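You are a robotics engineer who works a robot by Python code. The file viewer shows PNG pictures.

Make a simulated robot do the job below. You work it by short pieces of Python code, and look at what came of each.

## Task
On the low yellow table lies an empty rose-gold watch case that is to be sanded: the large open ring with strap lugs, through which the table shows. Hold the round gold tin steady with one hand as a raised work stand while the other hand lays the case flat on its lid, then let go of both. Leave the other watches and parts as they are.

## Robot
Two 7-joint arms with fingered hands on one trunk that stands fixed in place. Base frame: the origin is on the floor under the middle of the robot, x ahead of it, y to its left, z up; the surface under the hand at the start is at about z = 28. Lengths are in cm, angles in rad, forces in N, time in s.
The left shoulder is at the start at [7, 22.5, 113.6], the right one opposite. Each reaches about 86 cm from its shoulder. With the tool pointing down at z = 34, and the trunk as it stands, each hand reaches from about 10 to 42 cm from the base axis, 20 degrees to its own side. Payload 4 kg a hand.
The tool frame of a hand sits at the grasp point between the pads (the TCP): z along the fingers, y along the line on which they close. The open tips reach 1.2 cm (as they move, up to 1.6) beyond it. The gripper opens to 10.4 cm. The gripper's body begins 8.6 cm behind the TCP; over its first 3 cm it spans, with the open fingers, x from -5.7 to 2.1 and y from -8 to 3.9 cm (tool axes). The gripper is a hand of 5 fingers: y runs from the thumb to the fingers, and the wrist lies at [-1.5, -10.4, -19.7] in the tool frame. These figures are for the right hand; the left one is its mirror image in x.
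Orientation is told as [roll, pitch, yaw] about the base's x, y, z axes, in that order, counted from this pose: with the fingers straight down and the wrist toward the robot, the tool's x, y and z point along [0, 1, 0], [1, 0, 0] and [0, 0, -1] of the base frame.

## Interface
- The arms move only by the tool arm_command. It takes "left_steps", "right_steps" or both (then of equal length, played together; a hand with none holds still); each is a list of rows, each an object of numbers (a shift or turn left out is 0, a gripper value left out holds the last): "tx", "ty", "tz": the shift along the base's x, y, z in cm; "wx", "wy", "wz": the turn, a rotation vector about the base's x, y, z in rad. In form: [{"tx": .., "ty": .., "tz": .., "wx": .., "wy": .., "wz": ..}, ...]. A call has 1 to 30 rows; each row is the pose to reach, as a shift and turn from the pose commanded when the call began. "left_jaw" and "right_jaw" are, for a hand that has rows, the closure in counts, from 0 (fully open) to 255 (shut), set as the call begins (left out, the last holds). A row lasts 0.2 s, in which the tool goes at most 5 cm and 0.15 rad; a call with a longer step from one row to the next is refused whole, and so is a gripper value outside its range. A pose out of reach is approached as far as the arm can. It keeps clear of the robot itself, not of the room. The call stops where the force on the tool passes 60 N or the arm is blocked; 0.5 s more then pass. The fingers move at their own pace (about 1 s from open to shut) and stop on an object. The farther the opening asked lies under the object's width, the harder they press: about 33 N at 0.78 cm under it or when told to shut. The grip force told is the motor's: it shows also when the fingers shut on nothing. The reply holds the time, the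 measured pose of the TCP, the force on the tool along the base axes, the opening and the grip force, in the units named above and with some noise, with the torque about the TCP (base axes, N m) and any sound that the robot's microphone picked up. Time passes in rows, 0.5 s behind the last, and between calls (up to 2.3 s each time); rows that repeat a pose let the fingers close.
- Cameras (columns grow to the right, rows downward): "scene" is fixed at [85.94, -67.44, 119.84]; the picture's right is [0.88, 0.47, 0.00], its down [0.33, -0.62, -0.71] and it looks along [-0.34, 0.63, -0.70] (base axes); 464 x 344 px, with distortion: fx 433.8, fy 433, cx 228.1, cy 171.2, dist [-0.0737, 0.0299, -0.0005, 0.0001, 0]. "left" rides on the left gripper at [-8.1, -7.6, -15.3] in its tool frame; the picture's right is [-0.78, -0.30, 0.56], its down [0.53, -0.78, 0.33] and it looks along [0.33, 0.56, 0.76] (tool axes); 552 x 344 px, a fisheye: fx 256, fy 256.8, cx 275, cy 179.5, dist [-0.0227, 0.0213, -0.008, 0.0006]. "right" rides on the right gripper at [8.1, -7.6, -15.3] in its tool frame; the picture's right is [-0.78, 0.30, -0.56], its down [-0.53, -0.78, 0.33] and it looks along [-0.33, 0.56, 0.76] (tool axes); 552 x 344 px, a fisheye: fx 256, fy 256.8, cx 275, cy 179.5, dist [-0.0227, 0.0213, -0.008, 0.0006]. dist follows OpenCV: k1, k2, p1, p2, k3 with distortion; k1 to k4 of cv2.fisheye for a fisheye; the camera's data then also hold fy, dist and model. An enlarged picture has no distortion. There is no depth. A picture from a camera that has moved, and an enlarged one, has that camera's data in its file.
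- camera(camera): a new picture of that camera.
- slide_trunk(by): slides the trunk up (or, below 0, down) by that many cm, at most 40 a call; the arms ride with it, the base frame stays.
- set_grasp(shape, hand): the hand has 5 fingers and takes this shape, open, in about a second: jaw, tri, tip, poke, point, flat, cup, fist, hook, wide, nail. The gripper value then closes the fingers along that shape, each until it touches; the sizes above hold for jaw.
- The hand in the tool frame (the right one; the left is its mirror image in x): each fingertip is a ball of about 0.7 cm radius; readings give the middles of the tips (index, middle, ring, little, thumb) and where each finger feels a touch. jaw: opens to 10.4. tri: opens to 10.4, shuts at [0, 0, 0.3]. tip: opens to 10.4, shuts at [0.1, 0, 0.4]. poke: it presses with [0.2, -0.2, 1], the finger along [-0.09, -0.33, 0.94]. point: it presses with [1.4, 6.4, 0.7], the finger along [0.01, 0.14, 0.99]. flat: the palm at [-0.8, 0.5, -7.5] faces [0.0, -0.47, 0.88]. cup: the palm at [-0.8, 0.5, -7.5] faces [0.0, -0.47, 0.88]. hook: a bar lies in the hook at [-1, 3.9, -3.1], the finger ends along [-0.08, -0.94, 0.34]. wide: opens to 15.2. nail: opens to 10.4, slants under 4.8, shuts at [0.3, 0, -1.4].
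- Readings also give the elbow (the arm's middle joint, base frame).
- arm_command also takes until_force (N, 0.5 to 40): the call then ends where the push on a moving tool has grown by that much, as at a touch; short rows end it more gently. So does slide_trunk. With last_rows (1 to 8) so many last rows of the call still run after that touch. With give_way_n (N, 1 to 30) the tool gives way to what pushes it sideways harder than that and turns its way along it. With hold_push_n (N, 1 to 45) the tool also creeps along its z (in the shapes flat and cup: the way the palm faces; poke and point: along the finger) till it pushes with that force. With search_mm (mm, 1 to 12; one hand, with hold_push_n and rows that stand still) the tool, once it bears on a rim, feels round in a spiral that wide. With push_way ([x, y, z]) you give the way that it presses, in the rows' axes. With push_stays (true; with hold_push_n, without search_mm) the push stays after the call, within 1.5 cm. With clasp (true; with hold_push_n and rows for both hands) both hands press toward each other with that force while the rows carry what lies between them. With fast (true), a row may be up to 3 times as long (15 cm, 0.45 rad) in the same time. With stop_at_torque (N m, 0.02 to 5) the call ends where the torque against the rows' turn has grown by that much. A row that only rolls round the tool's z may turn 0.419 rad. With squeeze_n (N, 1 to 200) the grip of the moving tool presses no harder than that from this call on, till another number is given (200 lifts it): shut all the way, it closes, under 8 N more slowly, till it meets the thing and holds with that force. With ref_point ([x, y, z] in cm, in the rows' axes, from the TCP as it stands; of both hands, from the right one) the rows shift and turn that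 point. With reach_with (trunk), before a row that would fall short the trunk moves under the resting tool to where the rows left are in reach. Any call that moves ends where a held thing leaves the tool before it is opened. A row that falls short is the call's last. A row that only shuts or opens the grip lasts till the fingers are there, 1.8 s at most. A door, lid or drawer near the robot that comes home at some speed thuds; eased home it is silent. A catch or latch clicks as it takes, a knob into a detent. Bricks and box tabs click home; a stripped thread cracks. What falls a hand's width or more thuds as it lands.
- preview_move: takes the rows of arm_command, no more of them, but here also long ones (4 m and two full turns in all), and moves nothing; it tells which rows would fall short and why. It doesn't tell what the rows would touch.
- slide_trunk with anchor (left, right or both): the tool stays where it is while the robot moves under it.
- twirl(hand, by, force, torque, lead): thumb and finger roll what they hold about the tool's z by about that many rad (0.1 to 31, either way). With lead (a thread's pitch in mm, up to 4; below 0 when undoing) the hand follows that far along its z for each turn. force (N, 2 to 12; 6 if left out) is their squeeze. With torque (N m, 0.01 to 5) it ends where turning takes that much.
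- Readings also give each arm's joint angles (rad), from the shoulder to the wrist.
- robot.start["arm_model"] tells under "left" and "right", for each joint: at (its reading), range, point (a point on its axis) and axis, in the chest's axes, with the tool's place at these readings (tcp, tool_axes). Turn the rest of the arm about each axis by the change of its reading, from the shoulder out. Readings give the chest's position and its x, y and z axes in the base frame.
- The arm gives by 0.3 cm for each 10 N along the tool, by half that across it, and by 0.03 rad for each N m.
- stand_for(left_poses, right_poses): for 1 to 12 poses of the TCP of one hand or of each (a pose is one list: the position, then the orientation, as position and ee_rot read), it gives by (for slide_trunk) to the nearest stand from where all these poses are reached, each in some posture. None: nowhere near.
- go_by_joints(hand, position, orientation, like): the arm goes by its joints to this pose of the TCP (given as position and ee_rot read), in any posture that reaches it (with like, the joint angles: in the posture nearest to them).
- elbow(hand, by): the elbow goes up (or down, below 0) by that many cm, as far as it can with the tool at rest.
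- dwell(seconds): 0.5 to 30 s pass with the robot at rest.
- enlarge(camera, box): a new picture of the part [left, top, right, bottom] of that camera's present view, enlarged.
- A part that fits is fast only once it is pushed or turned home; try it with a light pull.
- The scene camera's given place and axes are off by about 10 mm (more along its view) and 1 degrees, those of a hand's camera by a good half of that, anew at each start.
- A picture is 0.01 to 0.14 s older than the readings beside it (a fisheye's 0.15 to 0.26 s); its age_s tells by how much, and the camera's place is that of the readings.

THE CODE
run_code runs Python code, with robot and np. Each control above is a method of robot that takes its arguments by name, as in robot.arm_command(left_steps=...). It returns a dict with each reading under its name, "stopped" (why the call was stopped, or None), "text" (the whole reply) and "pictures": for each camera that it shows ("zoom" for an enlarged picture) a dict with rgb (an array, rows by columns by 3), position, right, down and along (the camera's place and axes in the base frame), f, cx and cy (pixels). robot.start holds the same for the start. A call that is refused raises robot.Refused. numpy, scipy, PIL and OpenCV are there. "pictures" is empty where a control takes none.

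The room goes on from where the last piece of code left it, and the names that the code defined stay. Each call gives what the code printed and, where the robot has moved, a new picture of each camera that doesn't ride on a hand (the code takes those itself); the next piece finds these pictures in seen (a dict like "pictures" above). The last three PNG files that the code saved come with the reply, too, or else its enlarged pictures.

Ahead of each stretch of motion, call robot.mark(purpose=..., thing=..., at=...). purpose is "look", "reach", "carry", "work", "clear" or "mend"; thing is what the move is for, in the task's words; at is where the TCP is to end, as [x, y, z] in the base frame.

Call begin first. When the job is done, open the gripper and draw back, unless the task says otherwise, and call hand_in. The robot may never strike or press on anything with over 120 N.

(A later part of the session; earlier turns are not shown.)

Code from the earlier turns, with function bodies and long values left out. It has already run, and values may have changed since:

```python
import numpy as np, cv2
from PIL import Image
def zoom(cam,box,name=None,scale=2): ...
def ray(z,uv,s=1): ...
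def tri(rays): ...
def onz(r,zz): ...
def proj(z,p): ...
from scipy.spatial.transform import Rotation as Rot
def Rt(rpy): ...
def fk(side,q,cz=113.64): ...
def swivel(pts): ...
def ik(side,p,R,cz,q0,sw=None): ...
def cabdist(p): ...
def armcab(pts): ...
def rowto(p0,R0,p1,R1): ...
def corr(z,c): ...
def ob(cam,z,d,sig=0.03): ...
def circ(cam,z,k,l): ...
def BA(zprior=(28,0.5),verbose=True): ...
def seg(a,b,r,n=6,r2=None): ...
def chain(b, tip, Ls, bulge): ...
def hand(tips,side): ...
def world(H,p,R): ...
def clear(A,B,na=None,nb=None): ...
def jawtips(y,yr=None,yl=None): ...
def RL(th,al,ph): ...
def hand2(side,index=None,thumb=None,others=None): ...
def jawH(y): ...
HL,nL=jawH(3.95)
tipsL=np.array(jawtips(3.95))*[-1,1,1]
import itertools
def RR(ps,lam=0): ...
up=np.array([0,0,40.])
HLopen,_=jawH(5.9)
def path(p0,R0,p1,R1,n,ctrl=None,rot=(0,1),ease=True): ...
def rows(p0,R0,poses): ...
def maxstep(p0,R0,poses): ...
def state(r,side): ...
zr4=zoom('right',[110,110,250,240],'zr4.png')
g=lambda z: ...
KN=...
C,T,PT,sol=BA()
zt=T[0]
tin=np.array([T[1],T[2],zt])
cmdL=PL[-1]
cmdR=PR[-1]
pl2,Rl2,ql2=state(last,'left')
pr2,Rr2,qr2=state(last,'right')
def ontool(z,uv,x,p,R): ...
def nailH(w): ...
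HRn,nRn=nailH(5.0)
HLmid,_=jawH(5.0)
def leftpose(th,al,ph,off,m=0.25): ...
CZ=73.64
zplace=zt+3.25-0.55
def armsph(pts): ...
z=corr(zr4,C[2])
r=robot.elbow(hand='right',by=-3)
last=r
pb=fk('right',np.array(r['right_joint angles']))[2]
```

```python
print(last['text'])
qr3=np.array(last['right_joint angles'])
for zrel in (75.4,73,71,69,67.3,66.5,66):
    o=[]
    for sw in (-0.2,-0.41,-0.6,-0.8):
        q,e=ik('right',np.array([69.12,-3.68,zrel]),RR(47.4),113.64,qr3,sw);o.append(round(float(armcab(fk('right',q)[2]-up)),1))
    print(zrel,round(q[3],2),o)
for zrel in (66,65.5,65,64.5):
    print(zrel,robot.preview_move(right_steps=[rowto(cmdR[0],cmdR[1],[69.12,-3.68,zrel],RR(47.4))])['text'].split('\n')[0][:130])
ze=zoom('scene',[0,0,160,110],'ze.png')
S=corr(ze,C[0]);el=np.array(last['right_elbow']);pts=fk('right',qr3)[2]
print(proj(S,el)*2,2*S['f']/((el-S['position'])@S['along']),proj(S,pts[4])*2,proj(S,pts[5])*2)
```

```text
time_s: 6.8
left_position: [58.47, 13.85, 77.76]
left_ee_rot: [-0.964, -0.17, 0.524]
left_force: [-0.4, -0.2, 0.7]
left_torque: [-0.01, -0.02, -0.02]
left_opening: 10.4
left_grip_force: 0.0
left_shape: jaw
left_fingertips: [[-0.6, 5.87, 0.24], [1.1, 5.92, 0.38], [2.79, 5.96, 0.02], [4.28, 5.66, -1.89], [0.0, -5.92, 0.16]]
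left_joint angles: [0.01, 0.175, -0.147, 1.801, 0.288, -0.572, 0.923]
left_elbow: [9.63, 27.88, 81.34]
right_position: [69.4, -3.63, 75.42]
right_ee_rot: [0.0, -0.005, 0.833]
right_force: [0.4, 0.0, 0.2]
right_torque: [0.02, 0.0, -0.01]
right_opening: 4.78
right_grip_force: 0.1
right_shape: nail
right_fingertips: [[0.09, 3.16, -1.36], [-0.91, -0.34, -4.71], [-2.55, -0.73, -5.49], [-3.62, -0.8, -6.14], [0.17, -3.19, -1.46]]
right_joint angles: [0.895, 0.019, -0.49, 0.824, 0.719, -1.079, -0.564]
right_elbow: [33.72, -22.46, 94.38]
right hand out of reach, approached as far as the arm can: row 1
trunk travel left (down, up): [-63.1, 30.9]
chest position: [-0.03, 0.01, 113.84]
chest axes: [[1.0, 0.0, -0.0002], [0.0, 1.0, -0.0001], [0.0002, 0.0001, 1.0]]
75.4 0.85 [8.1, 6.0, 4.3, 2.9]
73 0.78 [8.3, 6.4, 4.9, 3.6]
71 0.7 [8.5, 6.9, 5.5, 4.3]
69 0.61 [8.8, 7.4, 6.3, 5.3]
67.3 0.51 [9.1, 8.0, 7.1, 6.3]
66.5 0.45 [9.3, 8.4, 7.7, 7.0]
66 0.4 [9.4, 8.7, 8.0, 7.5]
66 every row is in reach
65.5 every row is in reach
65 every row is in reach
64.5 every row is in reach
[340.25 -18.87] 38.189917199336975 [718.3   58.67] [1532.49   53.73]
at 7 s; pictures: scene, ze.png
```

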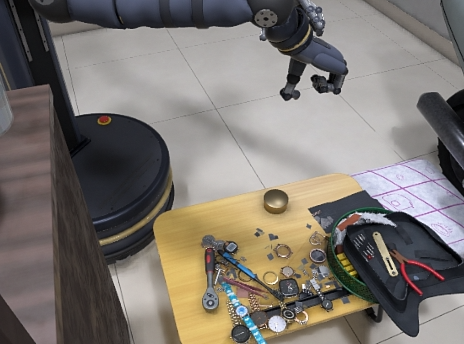

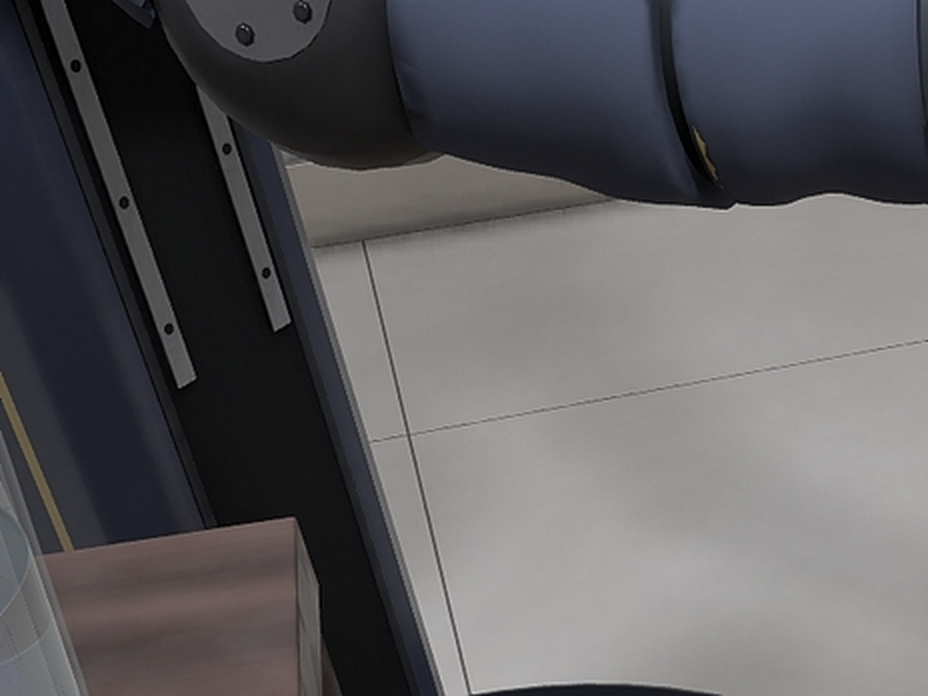

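```python
def fixcam(H,nm,side):
    H=H.copy();i=nm.index('cam');c=np.array([8.1,-7.6,-15.3])-2.1*np.array([-.33,.56,.76])
    H[i]=np.r_[c*([-1,1,1] if side=='left' else 1),2.0];return H
HL=fixcam(HL,nL,'left');HLopen=fixcam(HLopen,nL,'left');HRn=fixcam(HRn,nRn,'right')
def armsph(pts): return np.array(seg(pts[1],pts[3],4.6,8)+seg(pts[3],pts[5],3.7,24,3.5))
case=np.array([69.12,-3.68,zt])
for ph in (55,62,70):
    p,R,hs=leftpose(58,-12,ph,1.0);W=world(HL,p,R)
    qL,eL=ik('left',p,R,75,ql2,0.3);AL=armsph(fk('left',qL,75)[2])
    u=np.array([-np.sin(np.radians(ph)),np.cos(np.radians(ph))])
    pR=np.r_[tin[:2]-0.3*u,zplace];ps_=ph-80
    a=case+[0,0,1.0];b=pR+[0,0,3.5]
    PP=path(a,RR(47.4),b,RR(ps_),10,ctrl=[a+[-1,3,4.5],b+[2,-3,1.5]])+path(b,RR(ps_),pR,RR(ps_),3)
    q=qr3.copy();print(ph,hs,qL)
    for pp,Rp in PP:
        q,e=ik('right',pp,Rp,75,q,-0.6);pb=fk('right',q,75)[2]
        c=clear(W,world(HRn,pp,Rp),nL,nRn)
        print('  ',pp,round(e,2),'hands',float(c[0]),c[1:],'Lhand-Rarm',round(clear(W,armsph(pb)),1),'arms',round(clear(AL,armsph(pb)),1),'cab',round(armcab(pb),1))
```

```text
55 [3.99 2.53 1.32 0.95 1.9 ] [ 0.13  0.16 -0.6   1.45 -1.05 -0.75  2.45]
   [68.88 -3.05 29.76] 0.0 hands 10.06 ('cam', 'cam') Lhand-Rarm 17.4 arms 24.8 cab 6.4
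   [68.43 -2.04 30.81] 0.0 hands 8.65 ('cam', 'cam') Lhand-Rarm 16.0 arms 23.7 cab 6.0
   [67.71 -0.64 31.93] 0.0 hands 7.47 ('cam', 'cam') Lhand-Rarm 13.9 arms 22.0 cab 6.1
   [66.74  1.09 32.95] 0.0 hands 7.15 ('cam', 'cam') Lhand-Rarm 11.3 arms 19.9 cab 6.9
   [65.61  3.   33.78] 0.0 hands 6.34 ('thumb', 'thumb') Lhand-Rarm 8.8 arms 17.7 cab 8.2
   [64.44  4.91 34.32] 0.0 hands 4.6 ('thumb', 'thumb') Lhand-Rarm 6.6 arms 15.7 cab 10.0
   [63.35  6.63 34.57] 0.0 hands 3.17 ('thumb', 'thumb') Lhand-Rarm 5.0 arms 14.0 cab 11.9
   [62.44  8.04 34.56] 0.0 hands 2.17 ('thumb', 'thumb') Lhand-Rarm 4.2 arms 12.8 cab 13.7
   [61.77  9.05 34.37] 0.0 hands 1.55 ('palm', 'thumb') Lhand-Rarm 3.9 arms 12.0 cab 15.1
   [61.36  9.68 34.13] 0.0 hands 0.5 ('palm', 'thumb') Lhand-Rarm 3.8 arms 11.6 cab 16.2
   [61.36  9.68 33.09] 0.0 hands 0.8 ('palm', 'thumb') Lhand-Rarm 3.1 arms 10.8 cab 16.4
   [61.36  9.68 31.66] 0.0 hands 1.18 ('palm', 'thumb') Lhand-Rarm 2.0 arms 9.9 cab 16.8
   [61.36  9.68 30.63] 0.0 hands 1.39 ('palm', 'thumb') Lhand-Rarm 1.3 arms 9.1 cab 17.1
62 [3.99 2.53 1.32 0.95 1.9 ] [ 0.17  0.13 -0.67  1.41 -1.08 -0.92  2.53]
   [68.88 -3.05 29.76] 0.0 hands 8.56 ('cam', 'cam') Lhand-Rarm 15.5 arms 22.7 cab 6.4
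   [68.43 -2.04 30.81] 0.0 hands 7.39 ('cam', 'cam') Lhand-Rarm 14.3 arms 21.7 cab 6.0
   [67.71 -0.63 31.93] 0.0 hands 6.52 ('cam', 'cam') Lhand-Rarm 12.4 arms 20.2 cab 6.1
   [66.75  1.1  32.95] 0.0 hands 6.56 ('cam', 'cam') Lhand-Rarm 10.1 arms 18.4 cab 6.7
   [65.62  3.01 33.78] 0.0 hands 6.06 ('thumb', 'thumb') Lhand-Rarm 7.8 arms 16.5 cab 7.9
   [64.45  4.93 34.32] 0.0 hands 4.37 ('thumb', 'thumb') Lhand-Rarm 5.8 arms 14.6 cab 9.5
   [63.36  6.66 34.57] 0.0 hands 2.93 ('thumb', 'thumb') Lhand-Rarm 4.5 arms 13.1 cab 11.2
   [62.46  8.07 34.56] 0.0 hands 2.01 ('thumb', 'thumb') Lhand-Rarm 3.8 arms 12.0 cab 12.9
   [61.79  9.08 34.37] 0.0 hands 1.51 ('palm', 'thumb') Lhand-Rarm 3.6 arms 11.3 cab 14.2
   [61.38  9.71 34.13] 0.0 hands 0.5 ('palm', 'thumb') Lhand-Rarm 3.6 arms 10.9 cab 15.2
   [61.38  9.71 33.09] 0.0 hands 0.8 ('palm', 'thumb') Lhand-Rarm 2.9 arms 10.2 cab 15.4
   [61.38  9.71 31.66] 0.0 hands 1.18 ('palm', 'thumb') Lhand-Rarm 1.8 arms 9.2 cab 15.7
   [61.38  9.71 30.63] 0.0 hands 1.39 ('palm', 'thumb') Lhand-Rarm 1.1 arms 8.5 cab 16.0
70 [3.99 2.53 1.32 0.95 1.9 ] [ 0.22  0.08 -0.74  1.34 -1.09 -1.11  2.61]
   [68.88 -3.05 29.76] 0.0 hands 6.79 ('cam', 'cam') Lhand-Rarm 13.5 arms 20.2 cab 6.4
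   [68.43 -2.04 30.81] 0.0 hands 5.9 ('cam', 'cam') Lhand-Rarm 12.3 arms 19.4 cab 6.0
   [67.71 -0.63 31.93] 0.0 hands 5.43 ('cam', 'cam') Lhand-Rarm 10.6 arms 18.1 cab 6.1
   [66.75  1.11 32.95] 0.0 hands 5.91 ('cam', 'cam') Lhand-Rarm 8.6 arms 16.6 cab 6.6
   [65.63  3.03 33.78] 0.0 hands 5.76 ('thumb', 'thumb') Lhand-Rarm 6.6 arms 14.9 cab 7.6
   [64.46  4.96 34.32] 0.0 hands 4.0 ('thumb', 'thumb') Lhand-Rarm 5.0 arms 13.3 cab 9.0
   [63.38  6.69 34.57] 0.0 hands 2.62 ('thumb', 'thumb') Lhand-Rarm 4.0 arms 12.1 cab 10.5
   [62.47  8.1  34.56] 0.0 hands 1.83 ('thumb', 'thumb') Lhand-Rarm 3.6 arms 11.1 cab 12.0
   [61.81  9.12 34.37] 0.0 hands 1.45 ('palm', 'thumb') Lhand-Rarm 3.5 arms 10.5 cab 13.2
   [61.39  9.75 34.13] 0.0 hands 0.5 ('palm', 'thumb') Lhand-Rarm 3.6 arms 10.1 cab 14.1
   [61.39  9.75 33.09] 0.0 hands 0.8 ('palm', 'thumb') Lhand-Rarm 2.9 arms 9.4 cab 14.3
   [61.39  9.75 31.66] 0.0 hands 1.18 ('palm', 'thumb') Lhand-Rarm 1.9 arms 8.4 cab 14.6
   [61.39  9.75 30.63] 0.0 hands 1.39 ('palm', 'thumb') Lhand-Rarm 1.1 arms 7.7 cab 14.9
at 7 s; pictures: none, as the robot has not moved
```

```python
PH=62
pgL,RgL,hs=leftpose(58,-12,PH,1.0);print(pgL)
DROP=38.7
a,A,_=state(last,'left');b,B,_=state(last,'right')
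n=6
PL=path(a,A,pgL+[0,0,DROP+5.3],RgL,n);PR=path(b,B,np.r_[case[:2],30.0+DROP],RR(47.3),n)
print(maxstep(a,A,PL),maxstep(b,B,PR))
robot.mark(purpose='reach',thing='round gold tin (left hand) and watch case (right hand)',at=[float(v) for v in pgL])
r=robot.arm_command(left_steps=rows(a,A,PL),right_steps=rows(b,B,PR));print(r['text']);last=r
pb=fk('right',np.array(r['right_joint angles']),r['chest position'][2])[2];print(swivel(pb),armcab(pb-[0,0,DROP]),pb[3])
```

```text
[60.2  10.19 30.75]
(np.float64(1.0279678935180552), 0.11251791975428418) (np.float64(1.3701145031400404), 0.0018292604004938803)
time_s: 9.9
left_position: [60.3, 10.37, 74.75]
left_ee_rot: [-1.009, -0.211, 1.083]
left_force: [-0.3, -1.0, 0.1]
left_torque: [-0.03, 0.0, -0.02]
left_opening: 10.4
left_grip_force: 0.1
left_shape: jaw
left_fingertips: [[-0.6, 5.87, 0.24], [1.1, 5.92, 0.38], [2.79, 5.96, 0.02], [4.28, 5.66, -1.89], [0.0, -5.92, 0.16]]
left_joint angles: [0.264, 0.251, -0.813, 1.592, -0.869, -1.119, 2.44]
left_elbow: [16.77, 29.37, 82.67]
right_position: [69.09, -3.95, 68.76]
right_ee_rot: [0.003, 0.002, 0.823]
right_force: [0.2, 0.6, 0.4]
right_torque: [-0.01, -0.01, -0.02]
right_opening: 4.78
right_grip_force: 0.1
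right_shape: nail
right_fingertips: [[0.09, 3.16, -1.36], [-0.91, -0.34, -4.71], [-2.55, -0.73, -5.49], [-3.62, -0.8, -6.14], [0.17, -3.19, -1.46]]
right_joint angles: [0.89, -0.03, -0.476, 0.595, 0.75, -0.909, -0.696]
right_elbow: [33.71, -20.51, 93.69]
left joints allow a turn about the tool's z of: [3.665, -1.222]
right joints allow a turn about the tool's z of: [1.396, -0.175]
trunk travel left (down, up): [-63.1, 30.9]
chest position: [0.12, 0.04, 113.62]
chest axes: [[1.0, 0.0, -0.0002], [0.0, 1.0, -0.0002], [0.0002, 0.0002, 1.0]]
-0.3800445509599944 7.562704215843058 [ 33.75 -20.63  94.28]
at 10 s; pictures: scene
```

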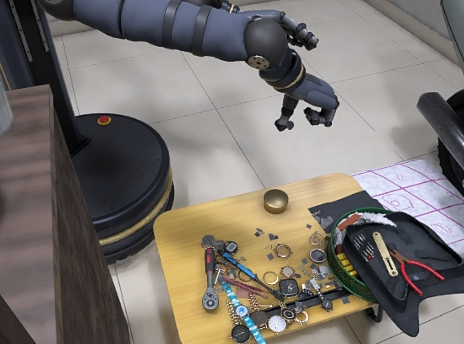

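```python
robot.mark(purpose='reach',thing='round gold tin (left hand) and watch case (right hand)',at=[69.1,-3.7,30.0])
r=robot.slide_trunk(by=-DROP);print(r['text']);last=r
R5=robot.camera(camera='right')['pictures']['right'];L5=robot.camera(camera='left')['pictures']['left']
Image.fromarray(L5['rgb']).resize((1104,688),Image.LANCZOS).save('l.png');Image.fromarray(R5['rgb']).resize((1104,688),Image.LANCZOS).save('r.png')
print(R5['position'],L5['position'])
```

```text
time_s: 15.1
left_position: [60.28, 10.23, 36.16]
left_ee_rot: [-1.009, -0.211, 1.083]
left_force: [0.7, 0.6, -0.3]
left_torque: [-0.02, 0.01, 0.01]
left_opening: 10.4
left_grip_force: 0.1
left_shape: jaw
left_fingertips: [[-0.6, 5.87, 0.24], [1.1, 5.92, 0.38], [2.79, 5.96, 0.02], [4.28, 5.66, -1.89], [0.0, -5.92, 0.16]]
left_joint angles: [0.269, 0.257, -0.822, 1.597, -0.862, -1.126, 2.44]
left_elbow: [16.73, 29.54, 44.06]
right_position: [69.14, -3.8, 30.0]
right_ee_rot: [0.002, 0.001, 0.821]
right_force: [-0.6, 0.4, -0.7]
right_torque: [0.0, 0.02, 0.0]
right_opening: 4.78
right_grip_force: 0.1
right_shape: nail
right_fingertips: [[0.09, 3.16, -1.36], [-0.91, -0.34, -4.71], [-2.55, -0.73, -5.49], [-3.62, -0.8, -6.14], [0.17, -3.19, -1.46]]
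right_joint angles: [0.89, -0.028, -0.478, 0.602, 0.749, -0.913, -0.691]
right_elbow: [33.66, -20.51, 55.51]
trunk travel left (down, up): [-24.4, 69.6]
chest position: [-0.04, 0.05, 74.82]
chest axes: [[1.0, 0.0, 0.0], [0.0, 1.0, 0.0], [0.0, 0.0, 1.0]]
[58.06 -3.97 45.26] [47.48  5.09 49.35]
at 15 s; pictures: scene, l.png, r.png
```

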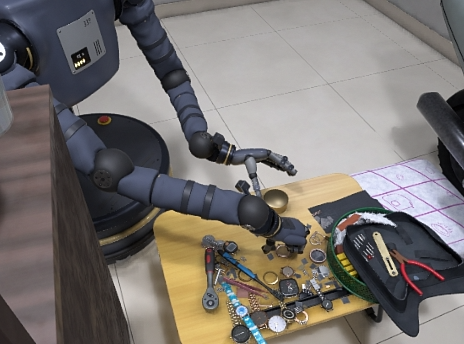

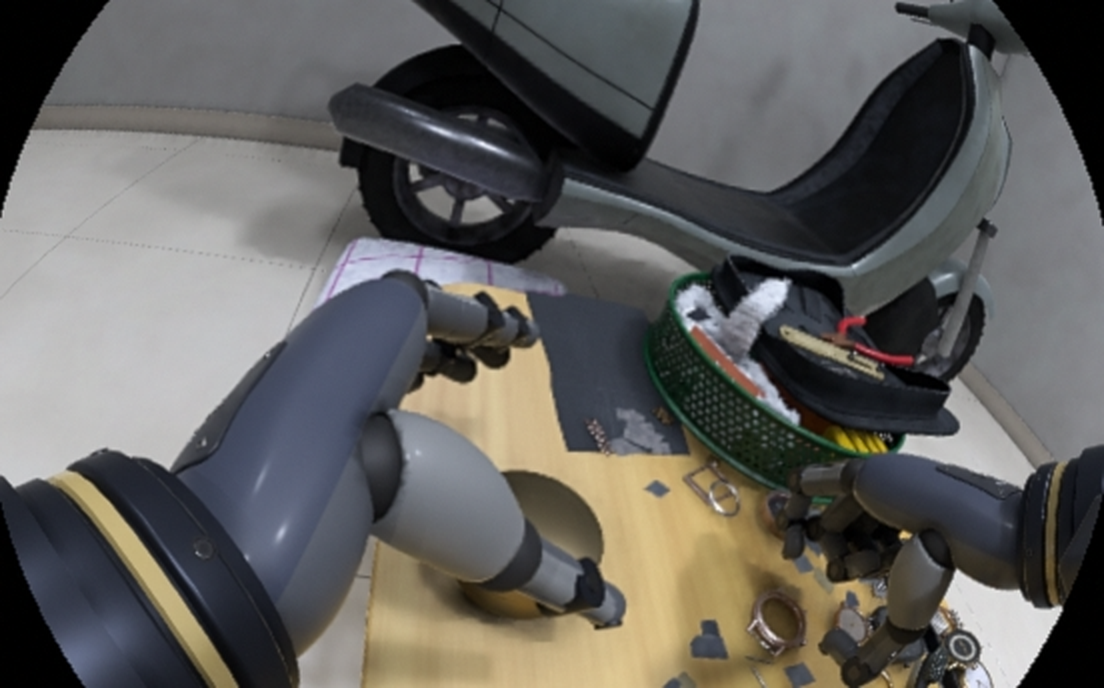

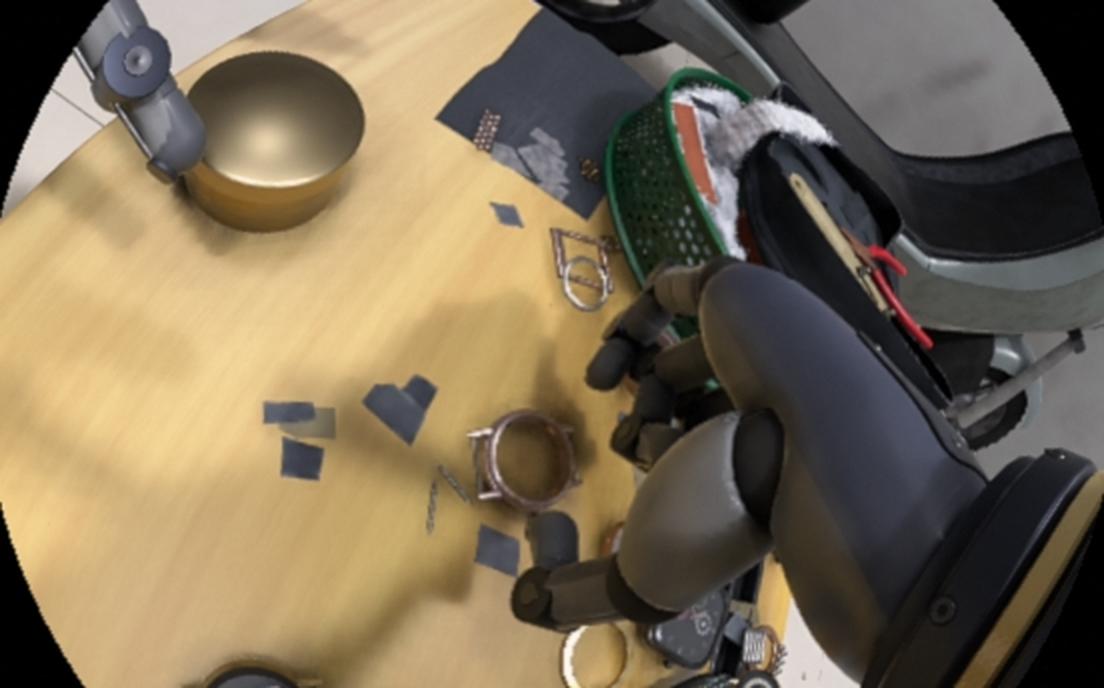

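```python
zr6=zoom('right',[125,165,325,300],'zr6.png')
zr7=zoom('right',[70,15,270,125],'zr7.png')
zl6=zoom('left',[220,200,440,344],'zl6.png')
for z,c in ((zr6,2),(zr7,2),(zl6,1)):
    zz=corr(z,C[c]);print({k:(proj(zz,v)*2+.5).round(0).tolist() for k,v in PT.items() if 0<proj(zz,v).min() and proj(zz,v).max()<552})
b,B,_=state(last,'right');a,A,_=state(last,'left')
print([proj(corr(zr6,C[2]),b+B@np.array(last['right_fingertips'][i]))*2+.5 for i in (0,4)])
```

```text
{'c2a': [695.0, 626.0], 'c2b': [787.0, 671.0], 'c2c': [777.0, 768.0], 'c2d': [676.0, 727.0], 'c4': [532.0, 446.0], 'chip2': [734.0, 698.0], 'chip3': [233.0, 493.0], 'crown': [829.0, 607.0], 'lugA': [674.0, 415.0], 'lugB': [694.0, 563.0], 'lugC': [924.0, 528.0], 'lugD': [901.0, 401.0], 'pinA': [567.0, 662.0], 'pinB': [588.0, 523.0], 'pinC': [593.0, 482.0], 'pinD': [672.0, 581.0]}
{'chip1': [1048.0, 844.0], 'pc1': [910.0, 651.0]}
{'c2a': [775.0, 800.0], 'c2b': [828.0, 794.0], 'c2c': [877.0, 863.0], 'c2d': [820.0, 873.0], 'c4': [630.0, 746.0], 'chip1': [445.0, 336.0], 'chip2': [825.0, 832.0], 'chip3': [560.0, 885.0], 'crown': [815.0, 736.0], 'lugA': [666.0, 673.0], 'lugB': [747.0, 759.0], 'lugC': [805.0, 649.0], 'lugD': [732.0, 577.0], 'pc1': [274.0, 260.0], 'pc2': [509.0, 273.0], 'pinA': [751.0, 872.0], 'pinB': [687.0, 774.0], 'pinC': [669.0, 746.0], 'pinD': [744.0, 779.0]}
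[array([971.99, 271.37]), array([850.15, 651.27])]
at 15 s; pictures: zr6.png, zr7.png, zl6.png
```

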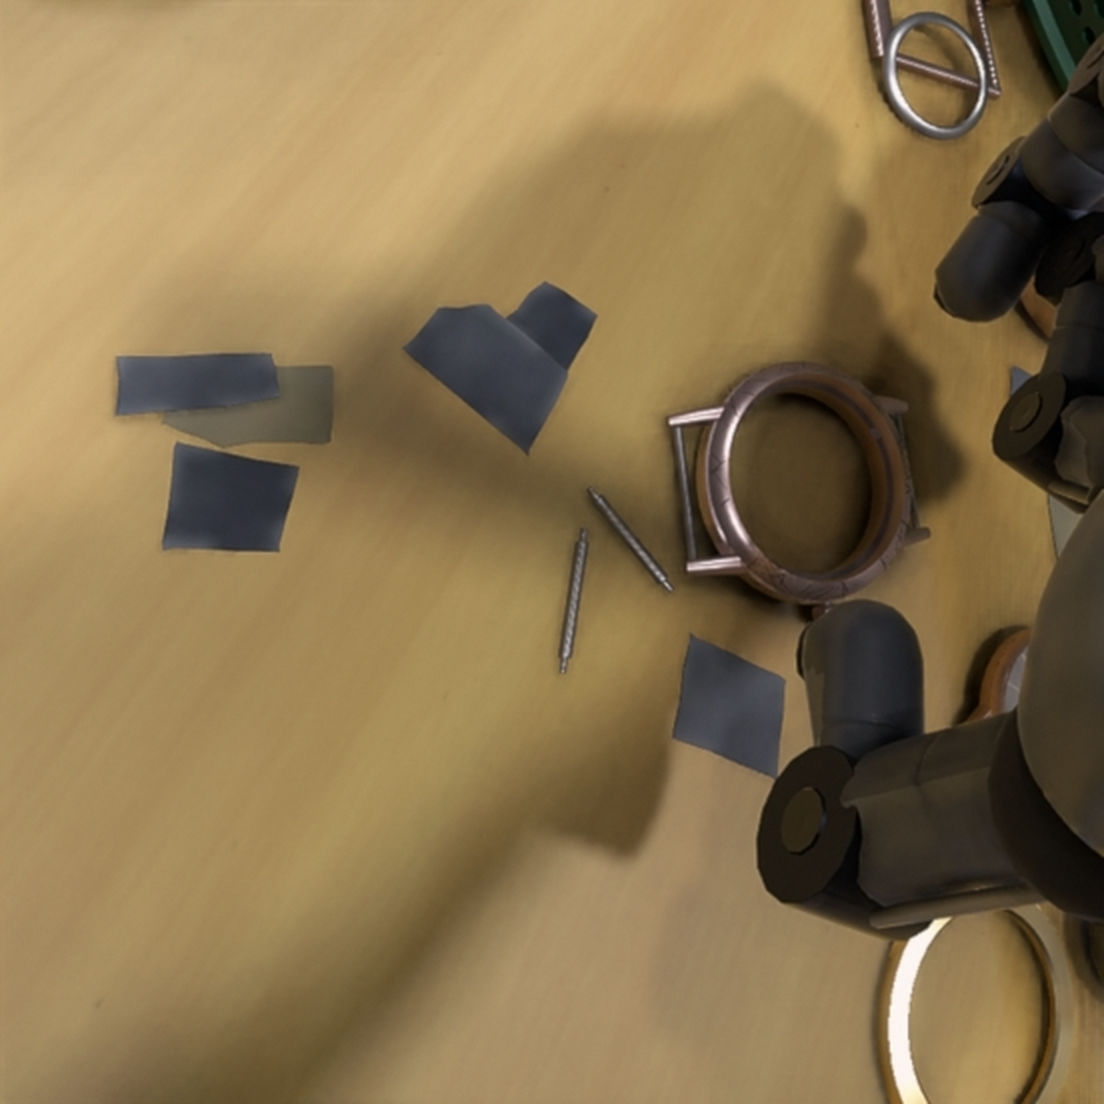

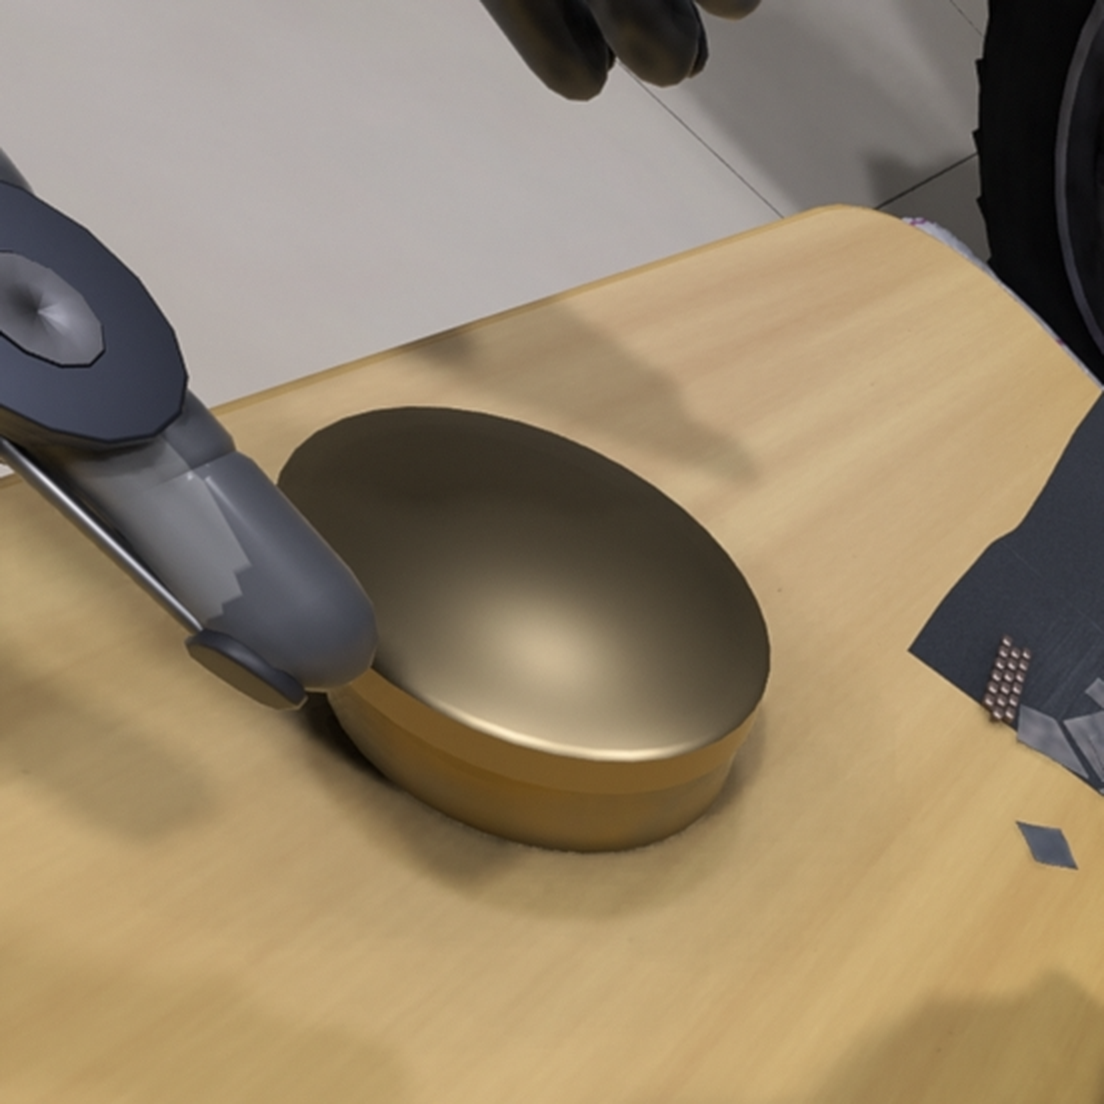

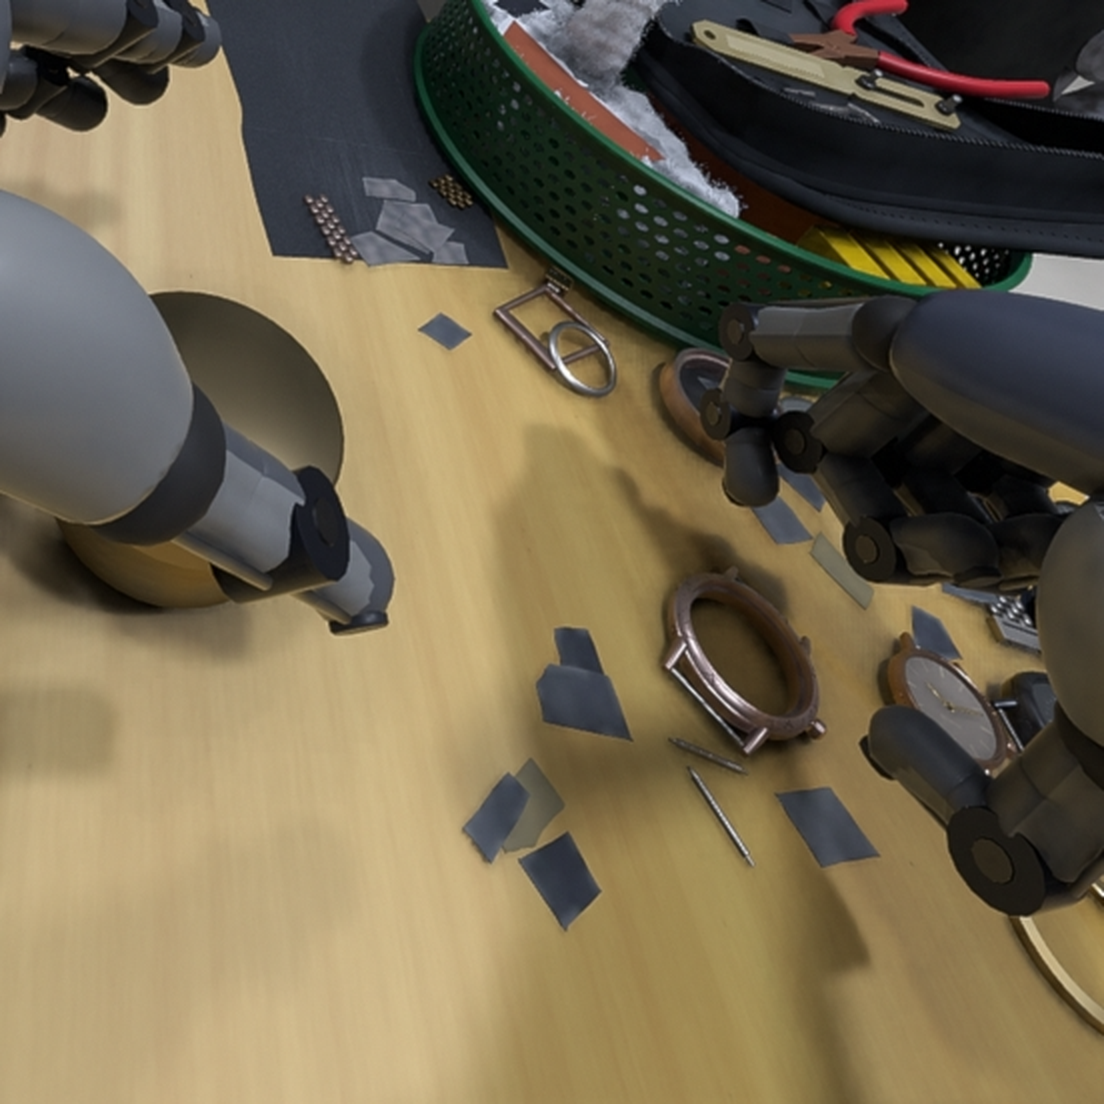

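```python
ob('right',zr6,dict(lugA=(670,421),lugB=(688,569),lugC=(928,534),lugD=(906,406),c2a=(692,634),c2b=(785,680),c2c=(775,777),c2d=(673,736),pinA=(562,673),pinB=(584,529),pinC=(588,488),pinD=(672,590),c4=(529,454),chip3=(228,499)),0.025)
ob('right',zr7,dict(chip1=(1047,844),pc1=(908,650)),0.04)
ob('left',zl6,dict(lugA=(667,667),lugB=(747,753),lugC=(806,639),lugD=(733,570),c2a=(776,794),c2b=(830,787),c2c=(879,855),c2d=(821,867),pinA=(752,866),pinB=(689,767),pinC=(669,739),pinD=(746,772),c4=(632,740),chip1=(444,331),chip3=(561,879),pc1=(273,255),pc2=(508,268),crown=(816,729)),0.03)
circ('right',zr7,'top',[(420,406),(770,660),(630,762),(600,455),(450,718),(290,460),(720,545)])
circ('right',zr7,'bot',[(585,853),(420,802),(700,817)])
circ('left',zl6,'top',[(185,291),(343,430),(290,336)])
circ('left',zl6,'bot',[(180,608),(90,572)])
KN+=[('right',zr6,b+B@np.array(last['right_fingertips'][0]),(982,274),0.08),('right',zr6,b+B@np.array(last['right_fingertips'][4]),(861,656),0.08),
     ('left',zl6,b+B@np.array(last['right_fingertips'][0]),(751,478),0.12),('left',zl6,b+B@np.array(last['right_fingertips'][4]),(900,737),0.12),
     ('right',zr7,a+A@np.array(last['left_fingertips'][4]),(305,622),0.12)]
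C,T,PT,sol=BA()
zt=T[0];tin=np.array([T[1],T[2],zt])
zz=corr(zr6,C[2])
ring=[(696,490),(800,362),(911,490),(820,604),(730,390),(880,405),(745,578),(885,570)]
def fitc(pts):
    A_=np.c_[2*pts[:,:2],np.ones(len(pts))];s=np.linalg.lstsq(A_,(pts[:,:2]**2).sum(1),rcond=None)[0];return s[:2],np.sqrt(s[2]+s[:2]@s[:2])
for h in (0.25,0.35,0.45): print(h,fitc(np.array([onz(ray(zz,uv,2),zt+h) for uv in ring])))
lg=np.array([PT[k] for k in('lugA','lugB','lugC','lugD')]);cc=lg.mean(0)
for k in ('lugA','lugB','lugC','lugD','crown','pinA','pinB','pinC','pinD','c2a','c2b','c2c','c2d'):
    print(k,(B.T@(PT[k]-cc))[:2],round(PT[k][2]-zt,2))
```

```text
rms 0.7463277459174872 max 3.222537348892599
[[-0.25  0.4   0.53  0.28  0.8   0.12]
 [-0.2  -0.2  -0.48 -0.08  0.8  -0.5 ]
 [-0.21 -0.27  0.45 -0.45 -0.29 -0.42]]
table,tin xy,rtop,rbot,h [28.18 60.88  9.88  3.43  3.28  3.07] sd [0.07 0.04 0.03 0.01 0.02 0.03]
case [68.84 -3.62 28.46] axis deg -9.843669523628353 len 4.535914301964793 w 2.27346173023677 crown [68.49 -5.72 28.53] sd [0.06 0.03 0.07]
0.25 (array([68.97, -3.63]), np.float64(2.0371643509438733))
0.35 (array([68.9 , -3.63]), np.float64(2.0247838094619066))
0.45 (array([68.84, -3.62]), np.float64(2.0124032679788093))
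lugA [ 2.53 -0.29] 0.28
lugB [ 1.27 -2.19] 0.29
lugC [-2.52  0.29] 0.27
lugD [-1.28  2.19] 0.28
crown [-1.18 -1.78] 0.34
pinA [ 2.38 -4.22] 0.07
pinB [ 2.98 -2.35] 0.06
pinC [ 3.19 -1.78] 0.09
pinD [ 1.36 -2.52] 0.06
c2a [ 0.76 -2.96] 0.06
c2b [-1.  -2.9] 0.01
c2c [-1.38 -4.24] 0.02
c2d [ 0.43 -4.34] 0.02
at 15 s; pictures: none, as the robot has not moved
```

```python
pgL,RgL,hs=leftpose(58,-12,PH,0.95,m=0.25)
RgR=RR(49);cc=np.array([68.86,-3.62,zt])
pgR=cc-0.13*RgR[:,0]+[0,0,-0.55+0.4]
print(pgL,hs,pgR)
a,A,_=state(last,'left');b,B,_=state(last,'right')
n=7
PL=path(a,A,pgL,RgL,n,ctrl=[np.r_[pgL[:2],33.5]]);PR=path(b,B,pgR,RgR,n,ctrl=[np.r_[pgR[:2],29.2]],rot=(0,0.7))
print(robot.preview_move(left_steps=rows(a,A,PL),right_steps=rows(b,B,PR))['text'])
robot.mark(purpose='reach',thing='round gold tin (left hand) and watch case (right hand)',at=[float(v) for v in pgL])
r=robot.arm_command(left_steps=rows(a,A,PL),right_steps=rows(b,B,PR),until_force=4);print(r['text']);last=r
def cab(r): 
    pb=fk('right',np.array(r['right_joint angles']),r['chest position'][2])[2];return round(swivel(pb),2),round(armcab(pb),1)
print(cab(r))
zr8=zoom('right',[225,150,345,290],'zr8.png')
zl8=zoom('left',[190,125,350,330],'zl8.png')
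zr9=zoom('right',[50,10,230,130],'zr9.png')
```

```text
[60.02 10.19 31.01] [3.99 2.53 1.32 0.95 1.9 ] [68.96 -3.71 28.03]
every row is in reach
left fingertips at the last pose, as now bent (base frame): [[63.1, 15.0, 32.5], [62.6, 15.7, 31.1], [61.6, 16.6, 29.9], [59.4, 17.5, 29.6], [57.4, 5.1, 29.6]]
right fingertips at the last pose, as now bent (base frame): [[70.9, -1.4, 29.4], [69.3, -4.7, 32.7], [70.4, -6.0, 33.5], [71.2, -6.8, 34.2], [66.8, -6.1, 29.4]]
time_s: 17.6
left_position: [59.98, 10.19, 30.91]
left_ee_rot: [-1.009, -0.211, 1.083]
left_force: [0.1, 0.1, 0.5]
left_torque: [0.0, -0.02, 0.01]
left_opening: 10.4
left_grip_force: 0.1
left_shape: jaw
left_fingertips: [[-0.6, 5.87, 0.24], [1.1, 5.92, 0.38], [2.79, 5.96, 0.02], [4.28, 5.66, -1.89], [0.0, -5.92, 0.16]]
left_joint angles: [0.25, 0.222, -0.838, 1.422, -0.972, -1.047, 2.601]
left_elbow: [16.27, 28.18, 43.45]
right_position: [68.91, -3.71, 28.01]
right_ee_rot: [-0.001, 0.002, 0.858]
right_force: [0.0, -0.2, 0.1]
right_torque: [0.02, 0.01, 0.02]
right_opening: 4.78
right_grip_force: 0.0
right_shape: nail
right_fingertips: [[0.09, 3.16, -1.36], [-0.91, -0.34, -4.71], [-2.55, -0.73, -5.49], [-3.62, -0.8, -6.14], [0.17, -3.19, -1.46]]
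right_joint angles: [0.934, -0.035, -0.586, 0.459, 0.909, -0.829, -0.794]
right_elbow: [34.26, -20.07, 56.71]
left joints allow a turn about the tool's z of: [3.665, -1.571]
right joints allow a turn about the tool's z of: [1.396, 0.0]
trunk travel left (down, up): [-24.4, 69.6]
chest position: [-0.1, -0.0, 74.95]
chest axes: [[1.0, 0.0, -0.0002], [0.0, 1.0, 0.0001], [0.0002, -0.0001, 1.0]]
(np.float64(-0.49), np.float64(7.8))
at 18 s; pictures: scene, zr8.png, zl8.png, zr9.png
```

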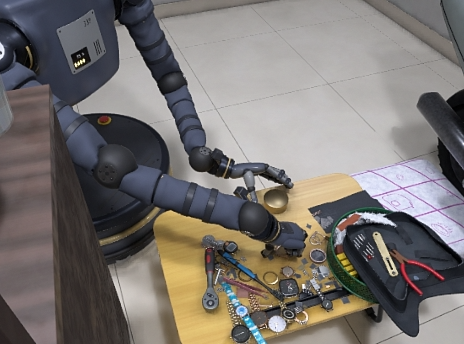

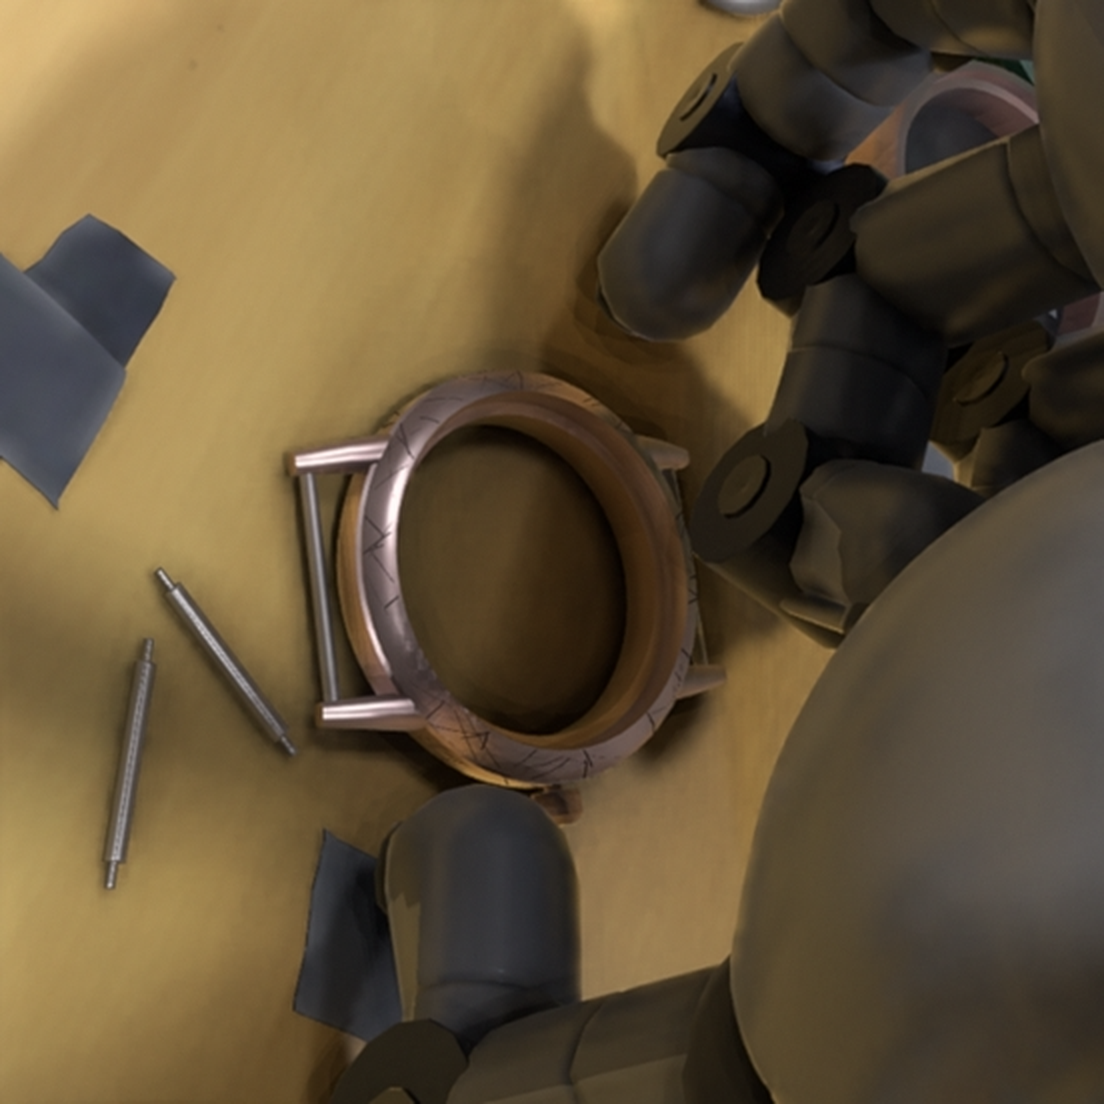

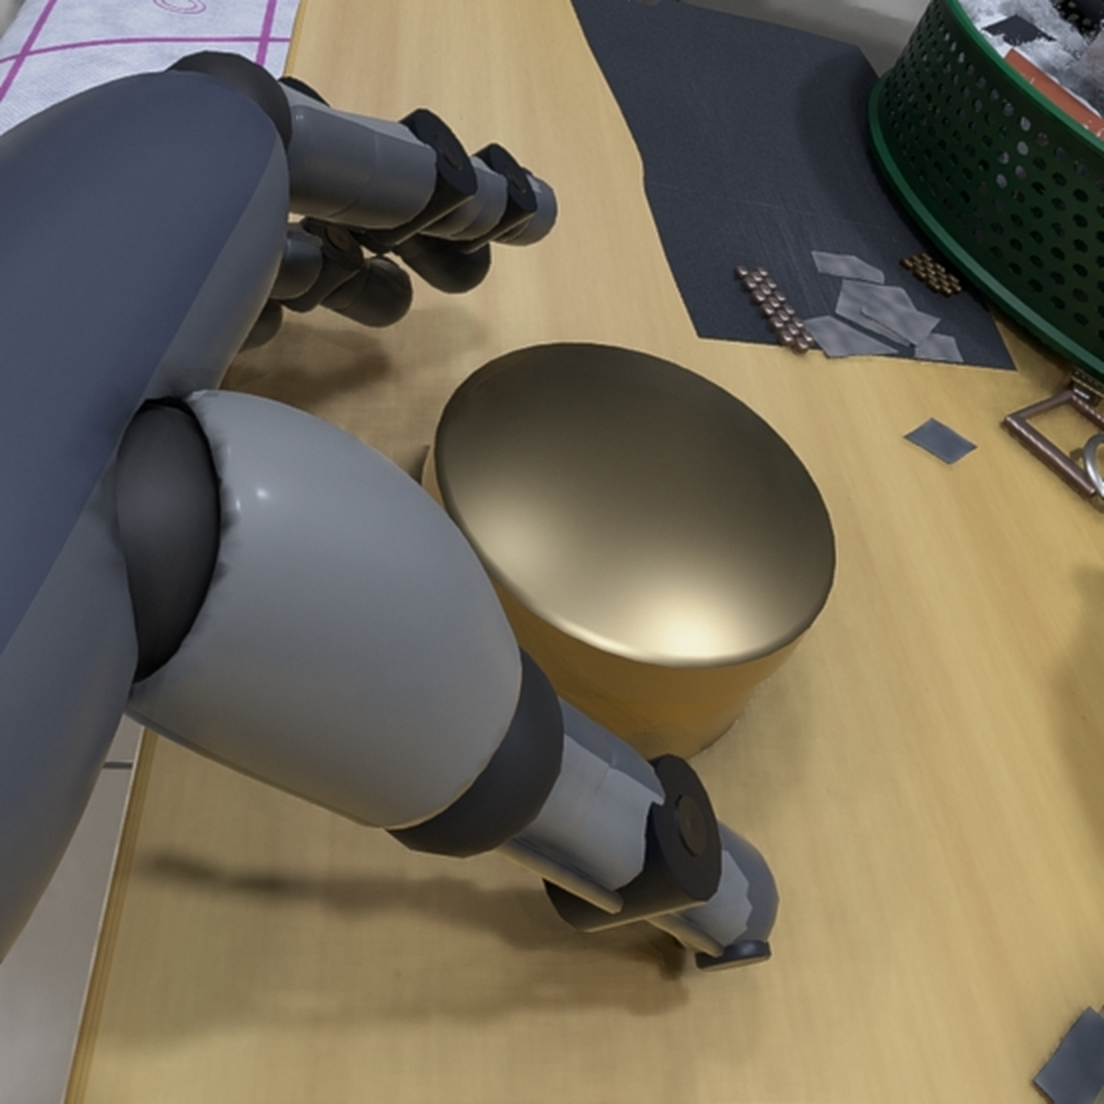

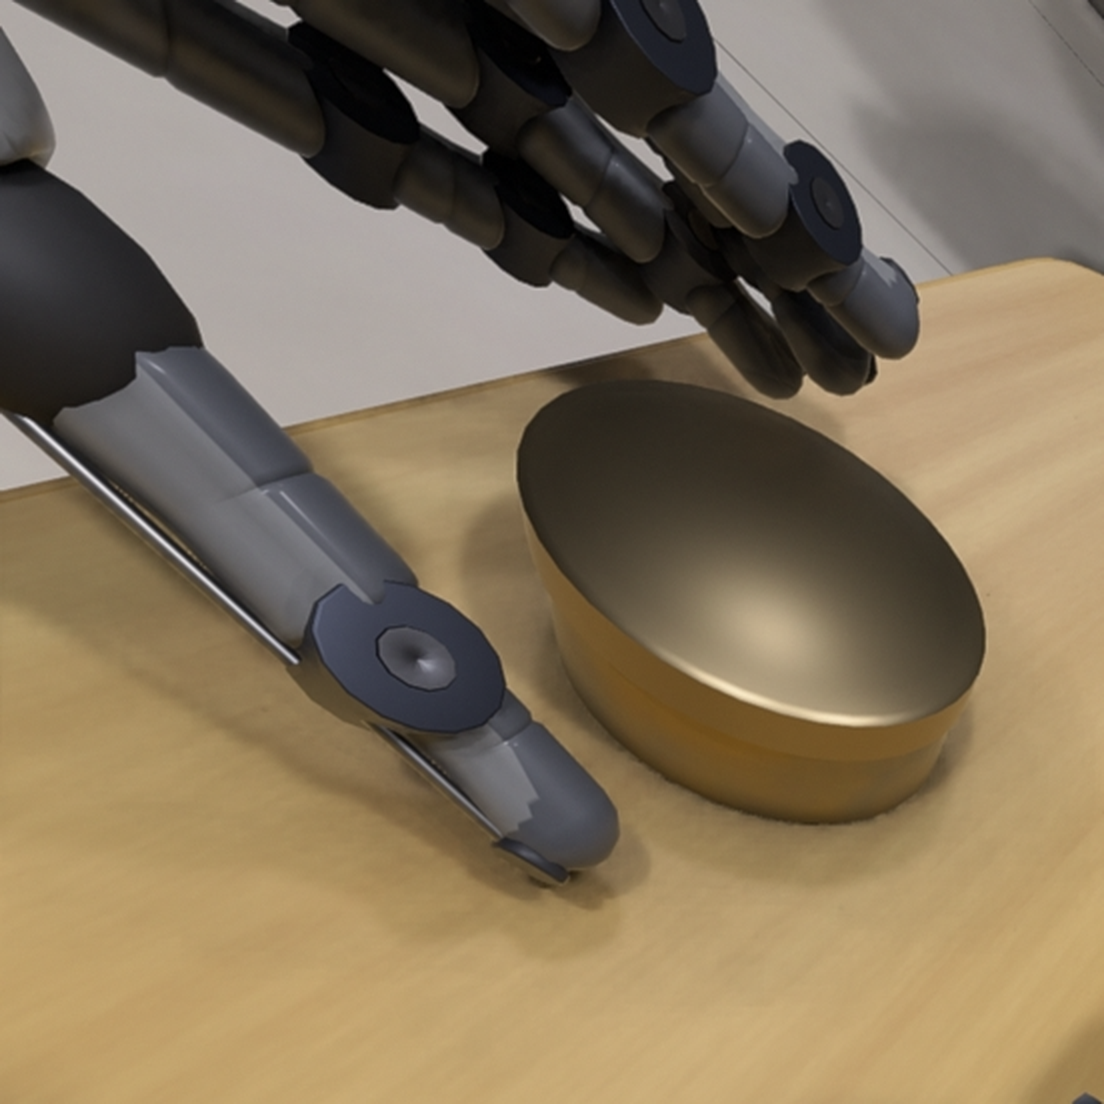

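```python
a,A,_=state(last,'left');b,B,_=state(last,'right')
zz=corr(zl8,C[1]);c1=fitc(np.array([onz(ray(zz,uv,2),zt+3.07) for uv in [(580,343),(835,555),(690,667),(435,455),(760,418),(520,598),(470,375),(800,635)]]));print('tin',c1)
zz=corr(zr9,C[2]);print('tin R',fitc(np.array([onz(ray(zz,uv,2),zt+3.07) for uv in [(630,380),(985,640),(860,727),(517,465),(850,457),(650,657)]])))
zz=corr(zr8,C[2]);lg=np.array([onz(ray(zz,uv,2),zt+.28) for uv in [(290,463),(318,715),(724,677),(687,458)]]);print('case',lg.mean(0),B.T@(lg.mean(0)-b))
for t in jawtips(4.0):
    p=a+A@(np.array(t)*[-1,1,1]);print(np.linalg.norm(p[:2]-c1[0]).round(2),(p[2]-zt).round(2))
robot.mark(purpose='work',thing='round gold tin (hold it steady)',at=[float(v) for v in a])
r=robot.arm_command(left_steps=[{'tx':0}]*5,left_jaw=106,squeeze_n=8);print(r['text']);last=r
zl9=zoom('left',[190,125,350,330],'zl9.png')
zr10=zoom('right',[50,10,230,130],'zr10.png')
```

```text
tin (array([60.98,  9.7 ]), np.float64(3.3963682456817614))
tin R (array([60.66,  9.7 ]), np.float64(3.370942618625091))
case [68.63 -3.56 28.46] [ 0.31 -0.07 -0.45]
3.84 3.91
4.34 2.45
5.09 1.25
6.5 0.88
4.03 1.79
time_s: 20.0
left_position: [59.97, 10.2, 30.9]
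left_ee_rot: [-1.009, -0.211, 1.083]
left_force: [0.2, -1.1, -1.0]
left_mean force: [-0.08, 0.11, -0.09]
left_torque: [-0.03, 0.03, 0.04]
left_opening: 5.94
left_grip_force: 0.7
left_shape: jaw
left_fingertips: [[-0.63, 3.59, 0.42], [1.11, 3.89, 0.35], [2.69, 3.19, 0.03], [4.29, 3.44, -1.2], [0.02, -3.67, 0.29]]
left_touch: [-, [0.88, 3.36, 0.49], -, -, [-0.09, -3.08, 0.37]]
left_joint angles: [0.25, 0.222, -0.838, 1.422, -0.972, -1.047, 2.599]
left_elbow: [16.27, 28.18, 43.45]
right_position: [68.93, -3.68, 28.02]
right_ee_rot: [0.001, 0.002, 0.858]
right_force: [-0.5, 0.4, -0.2]
right_mean force: [-0.09, 0.04, -0.23]
right_torque: [0.0, -0.03, -0.02]
right_opening: 4.78
right_grip_force: 0.1
right_shape: nail
right_fingertips: [[0.09, 3.16, -1.36], [-0.91, -0.34, -4.71], [-2.55, -0.73, -5.49], [-3.62, -0.8, -6.14], [0.17, -3.19, -1.46]]
right_joint angles: [0.935, -0.037, -0.585, 0.457, 0.911, -0.829, -0.794]
right_elbow: [34.26, -20.07, 56.71]
left joints allow a turn about the tool's z of: [3.665, -1.571]
trunk travel left (down, up): [-24.4, 69.6]
chest position: [-0.1, -0.0, 74.95]
chest axes: [[1.0, 0.0, -0.0002], [0.0, 1.0, 0.0], [0.0002, 0.0, 1.0]]
at 20 s; pictures: scene, zl9.png, zr10.png
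```

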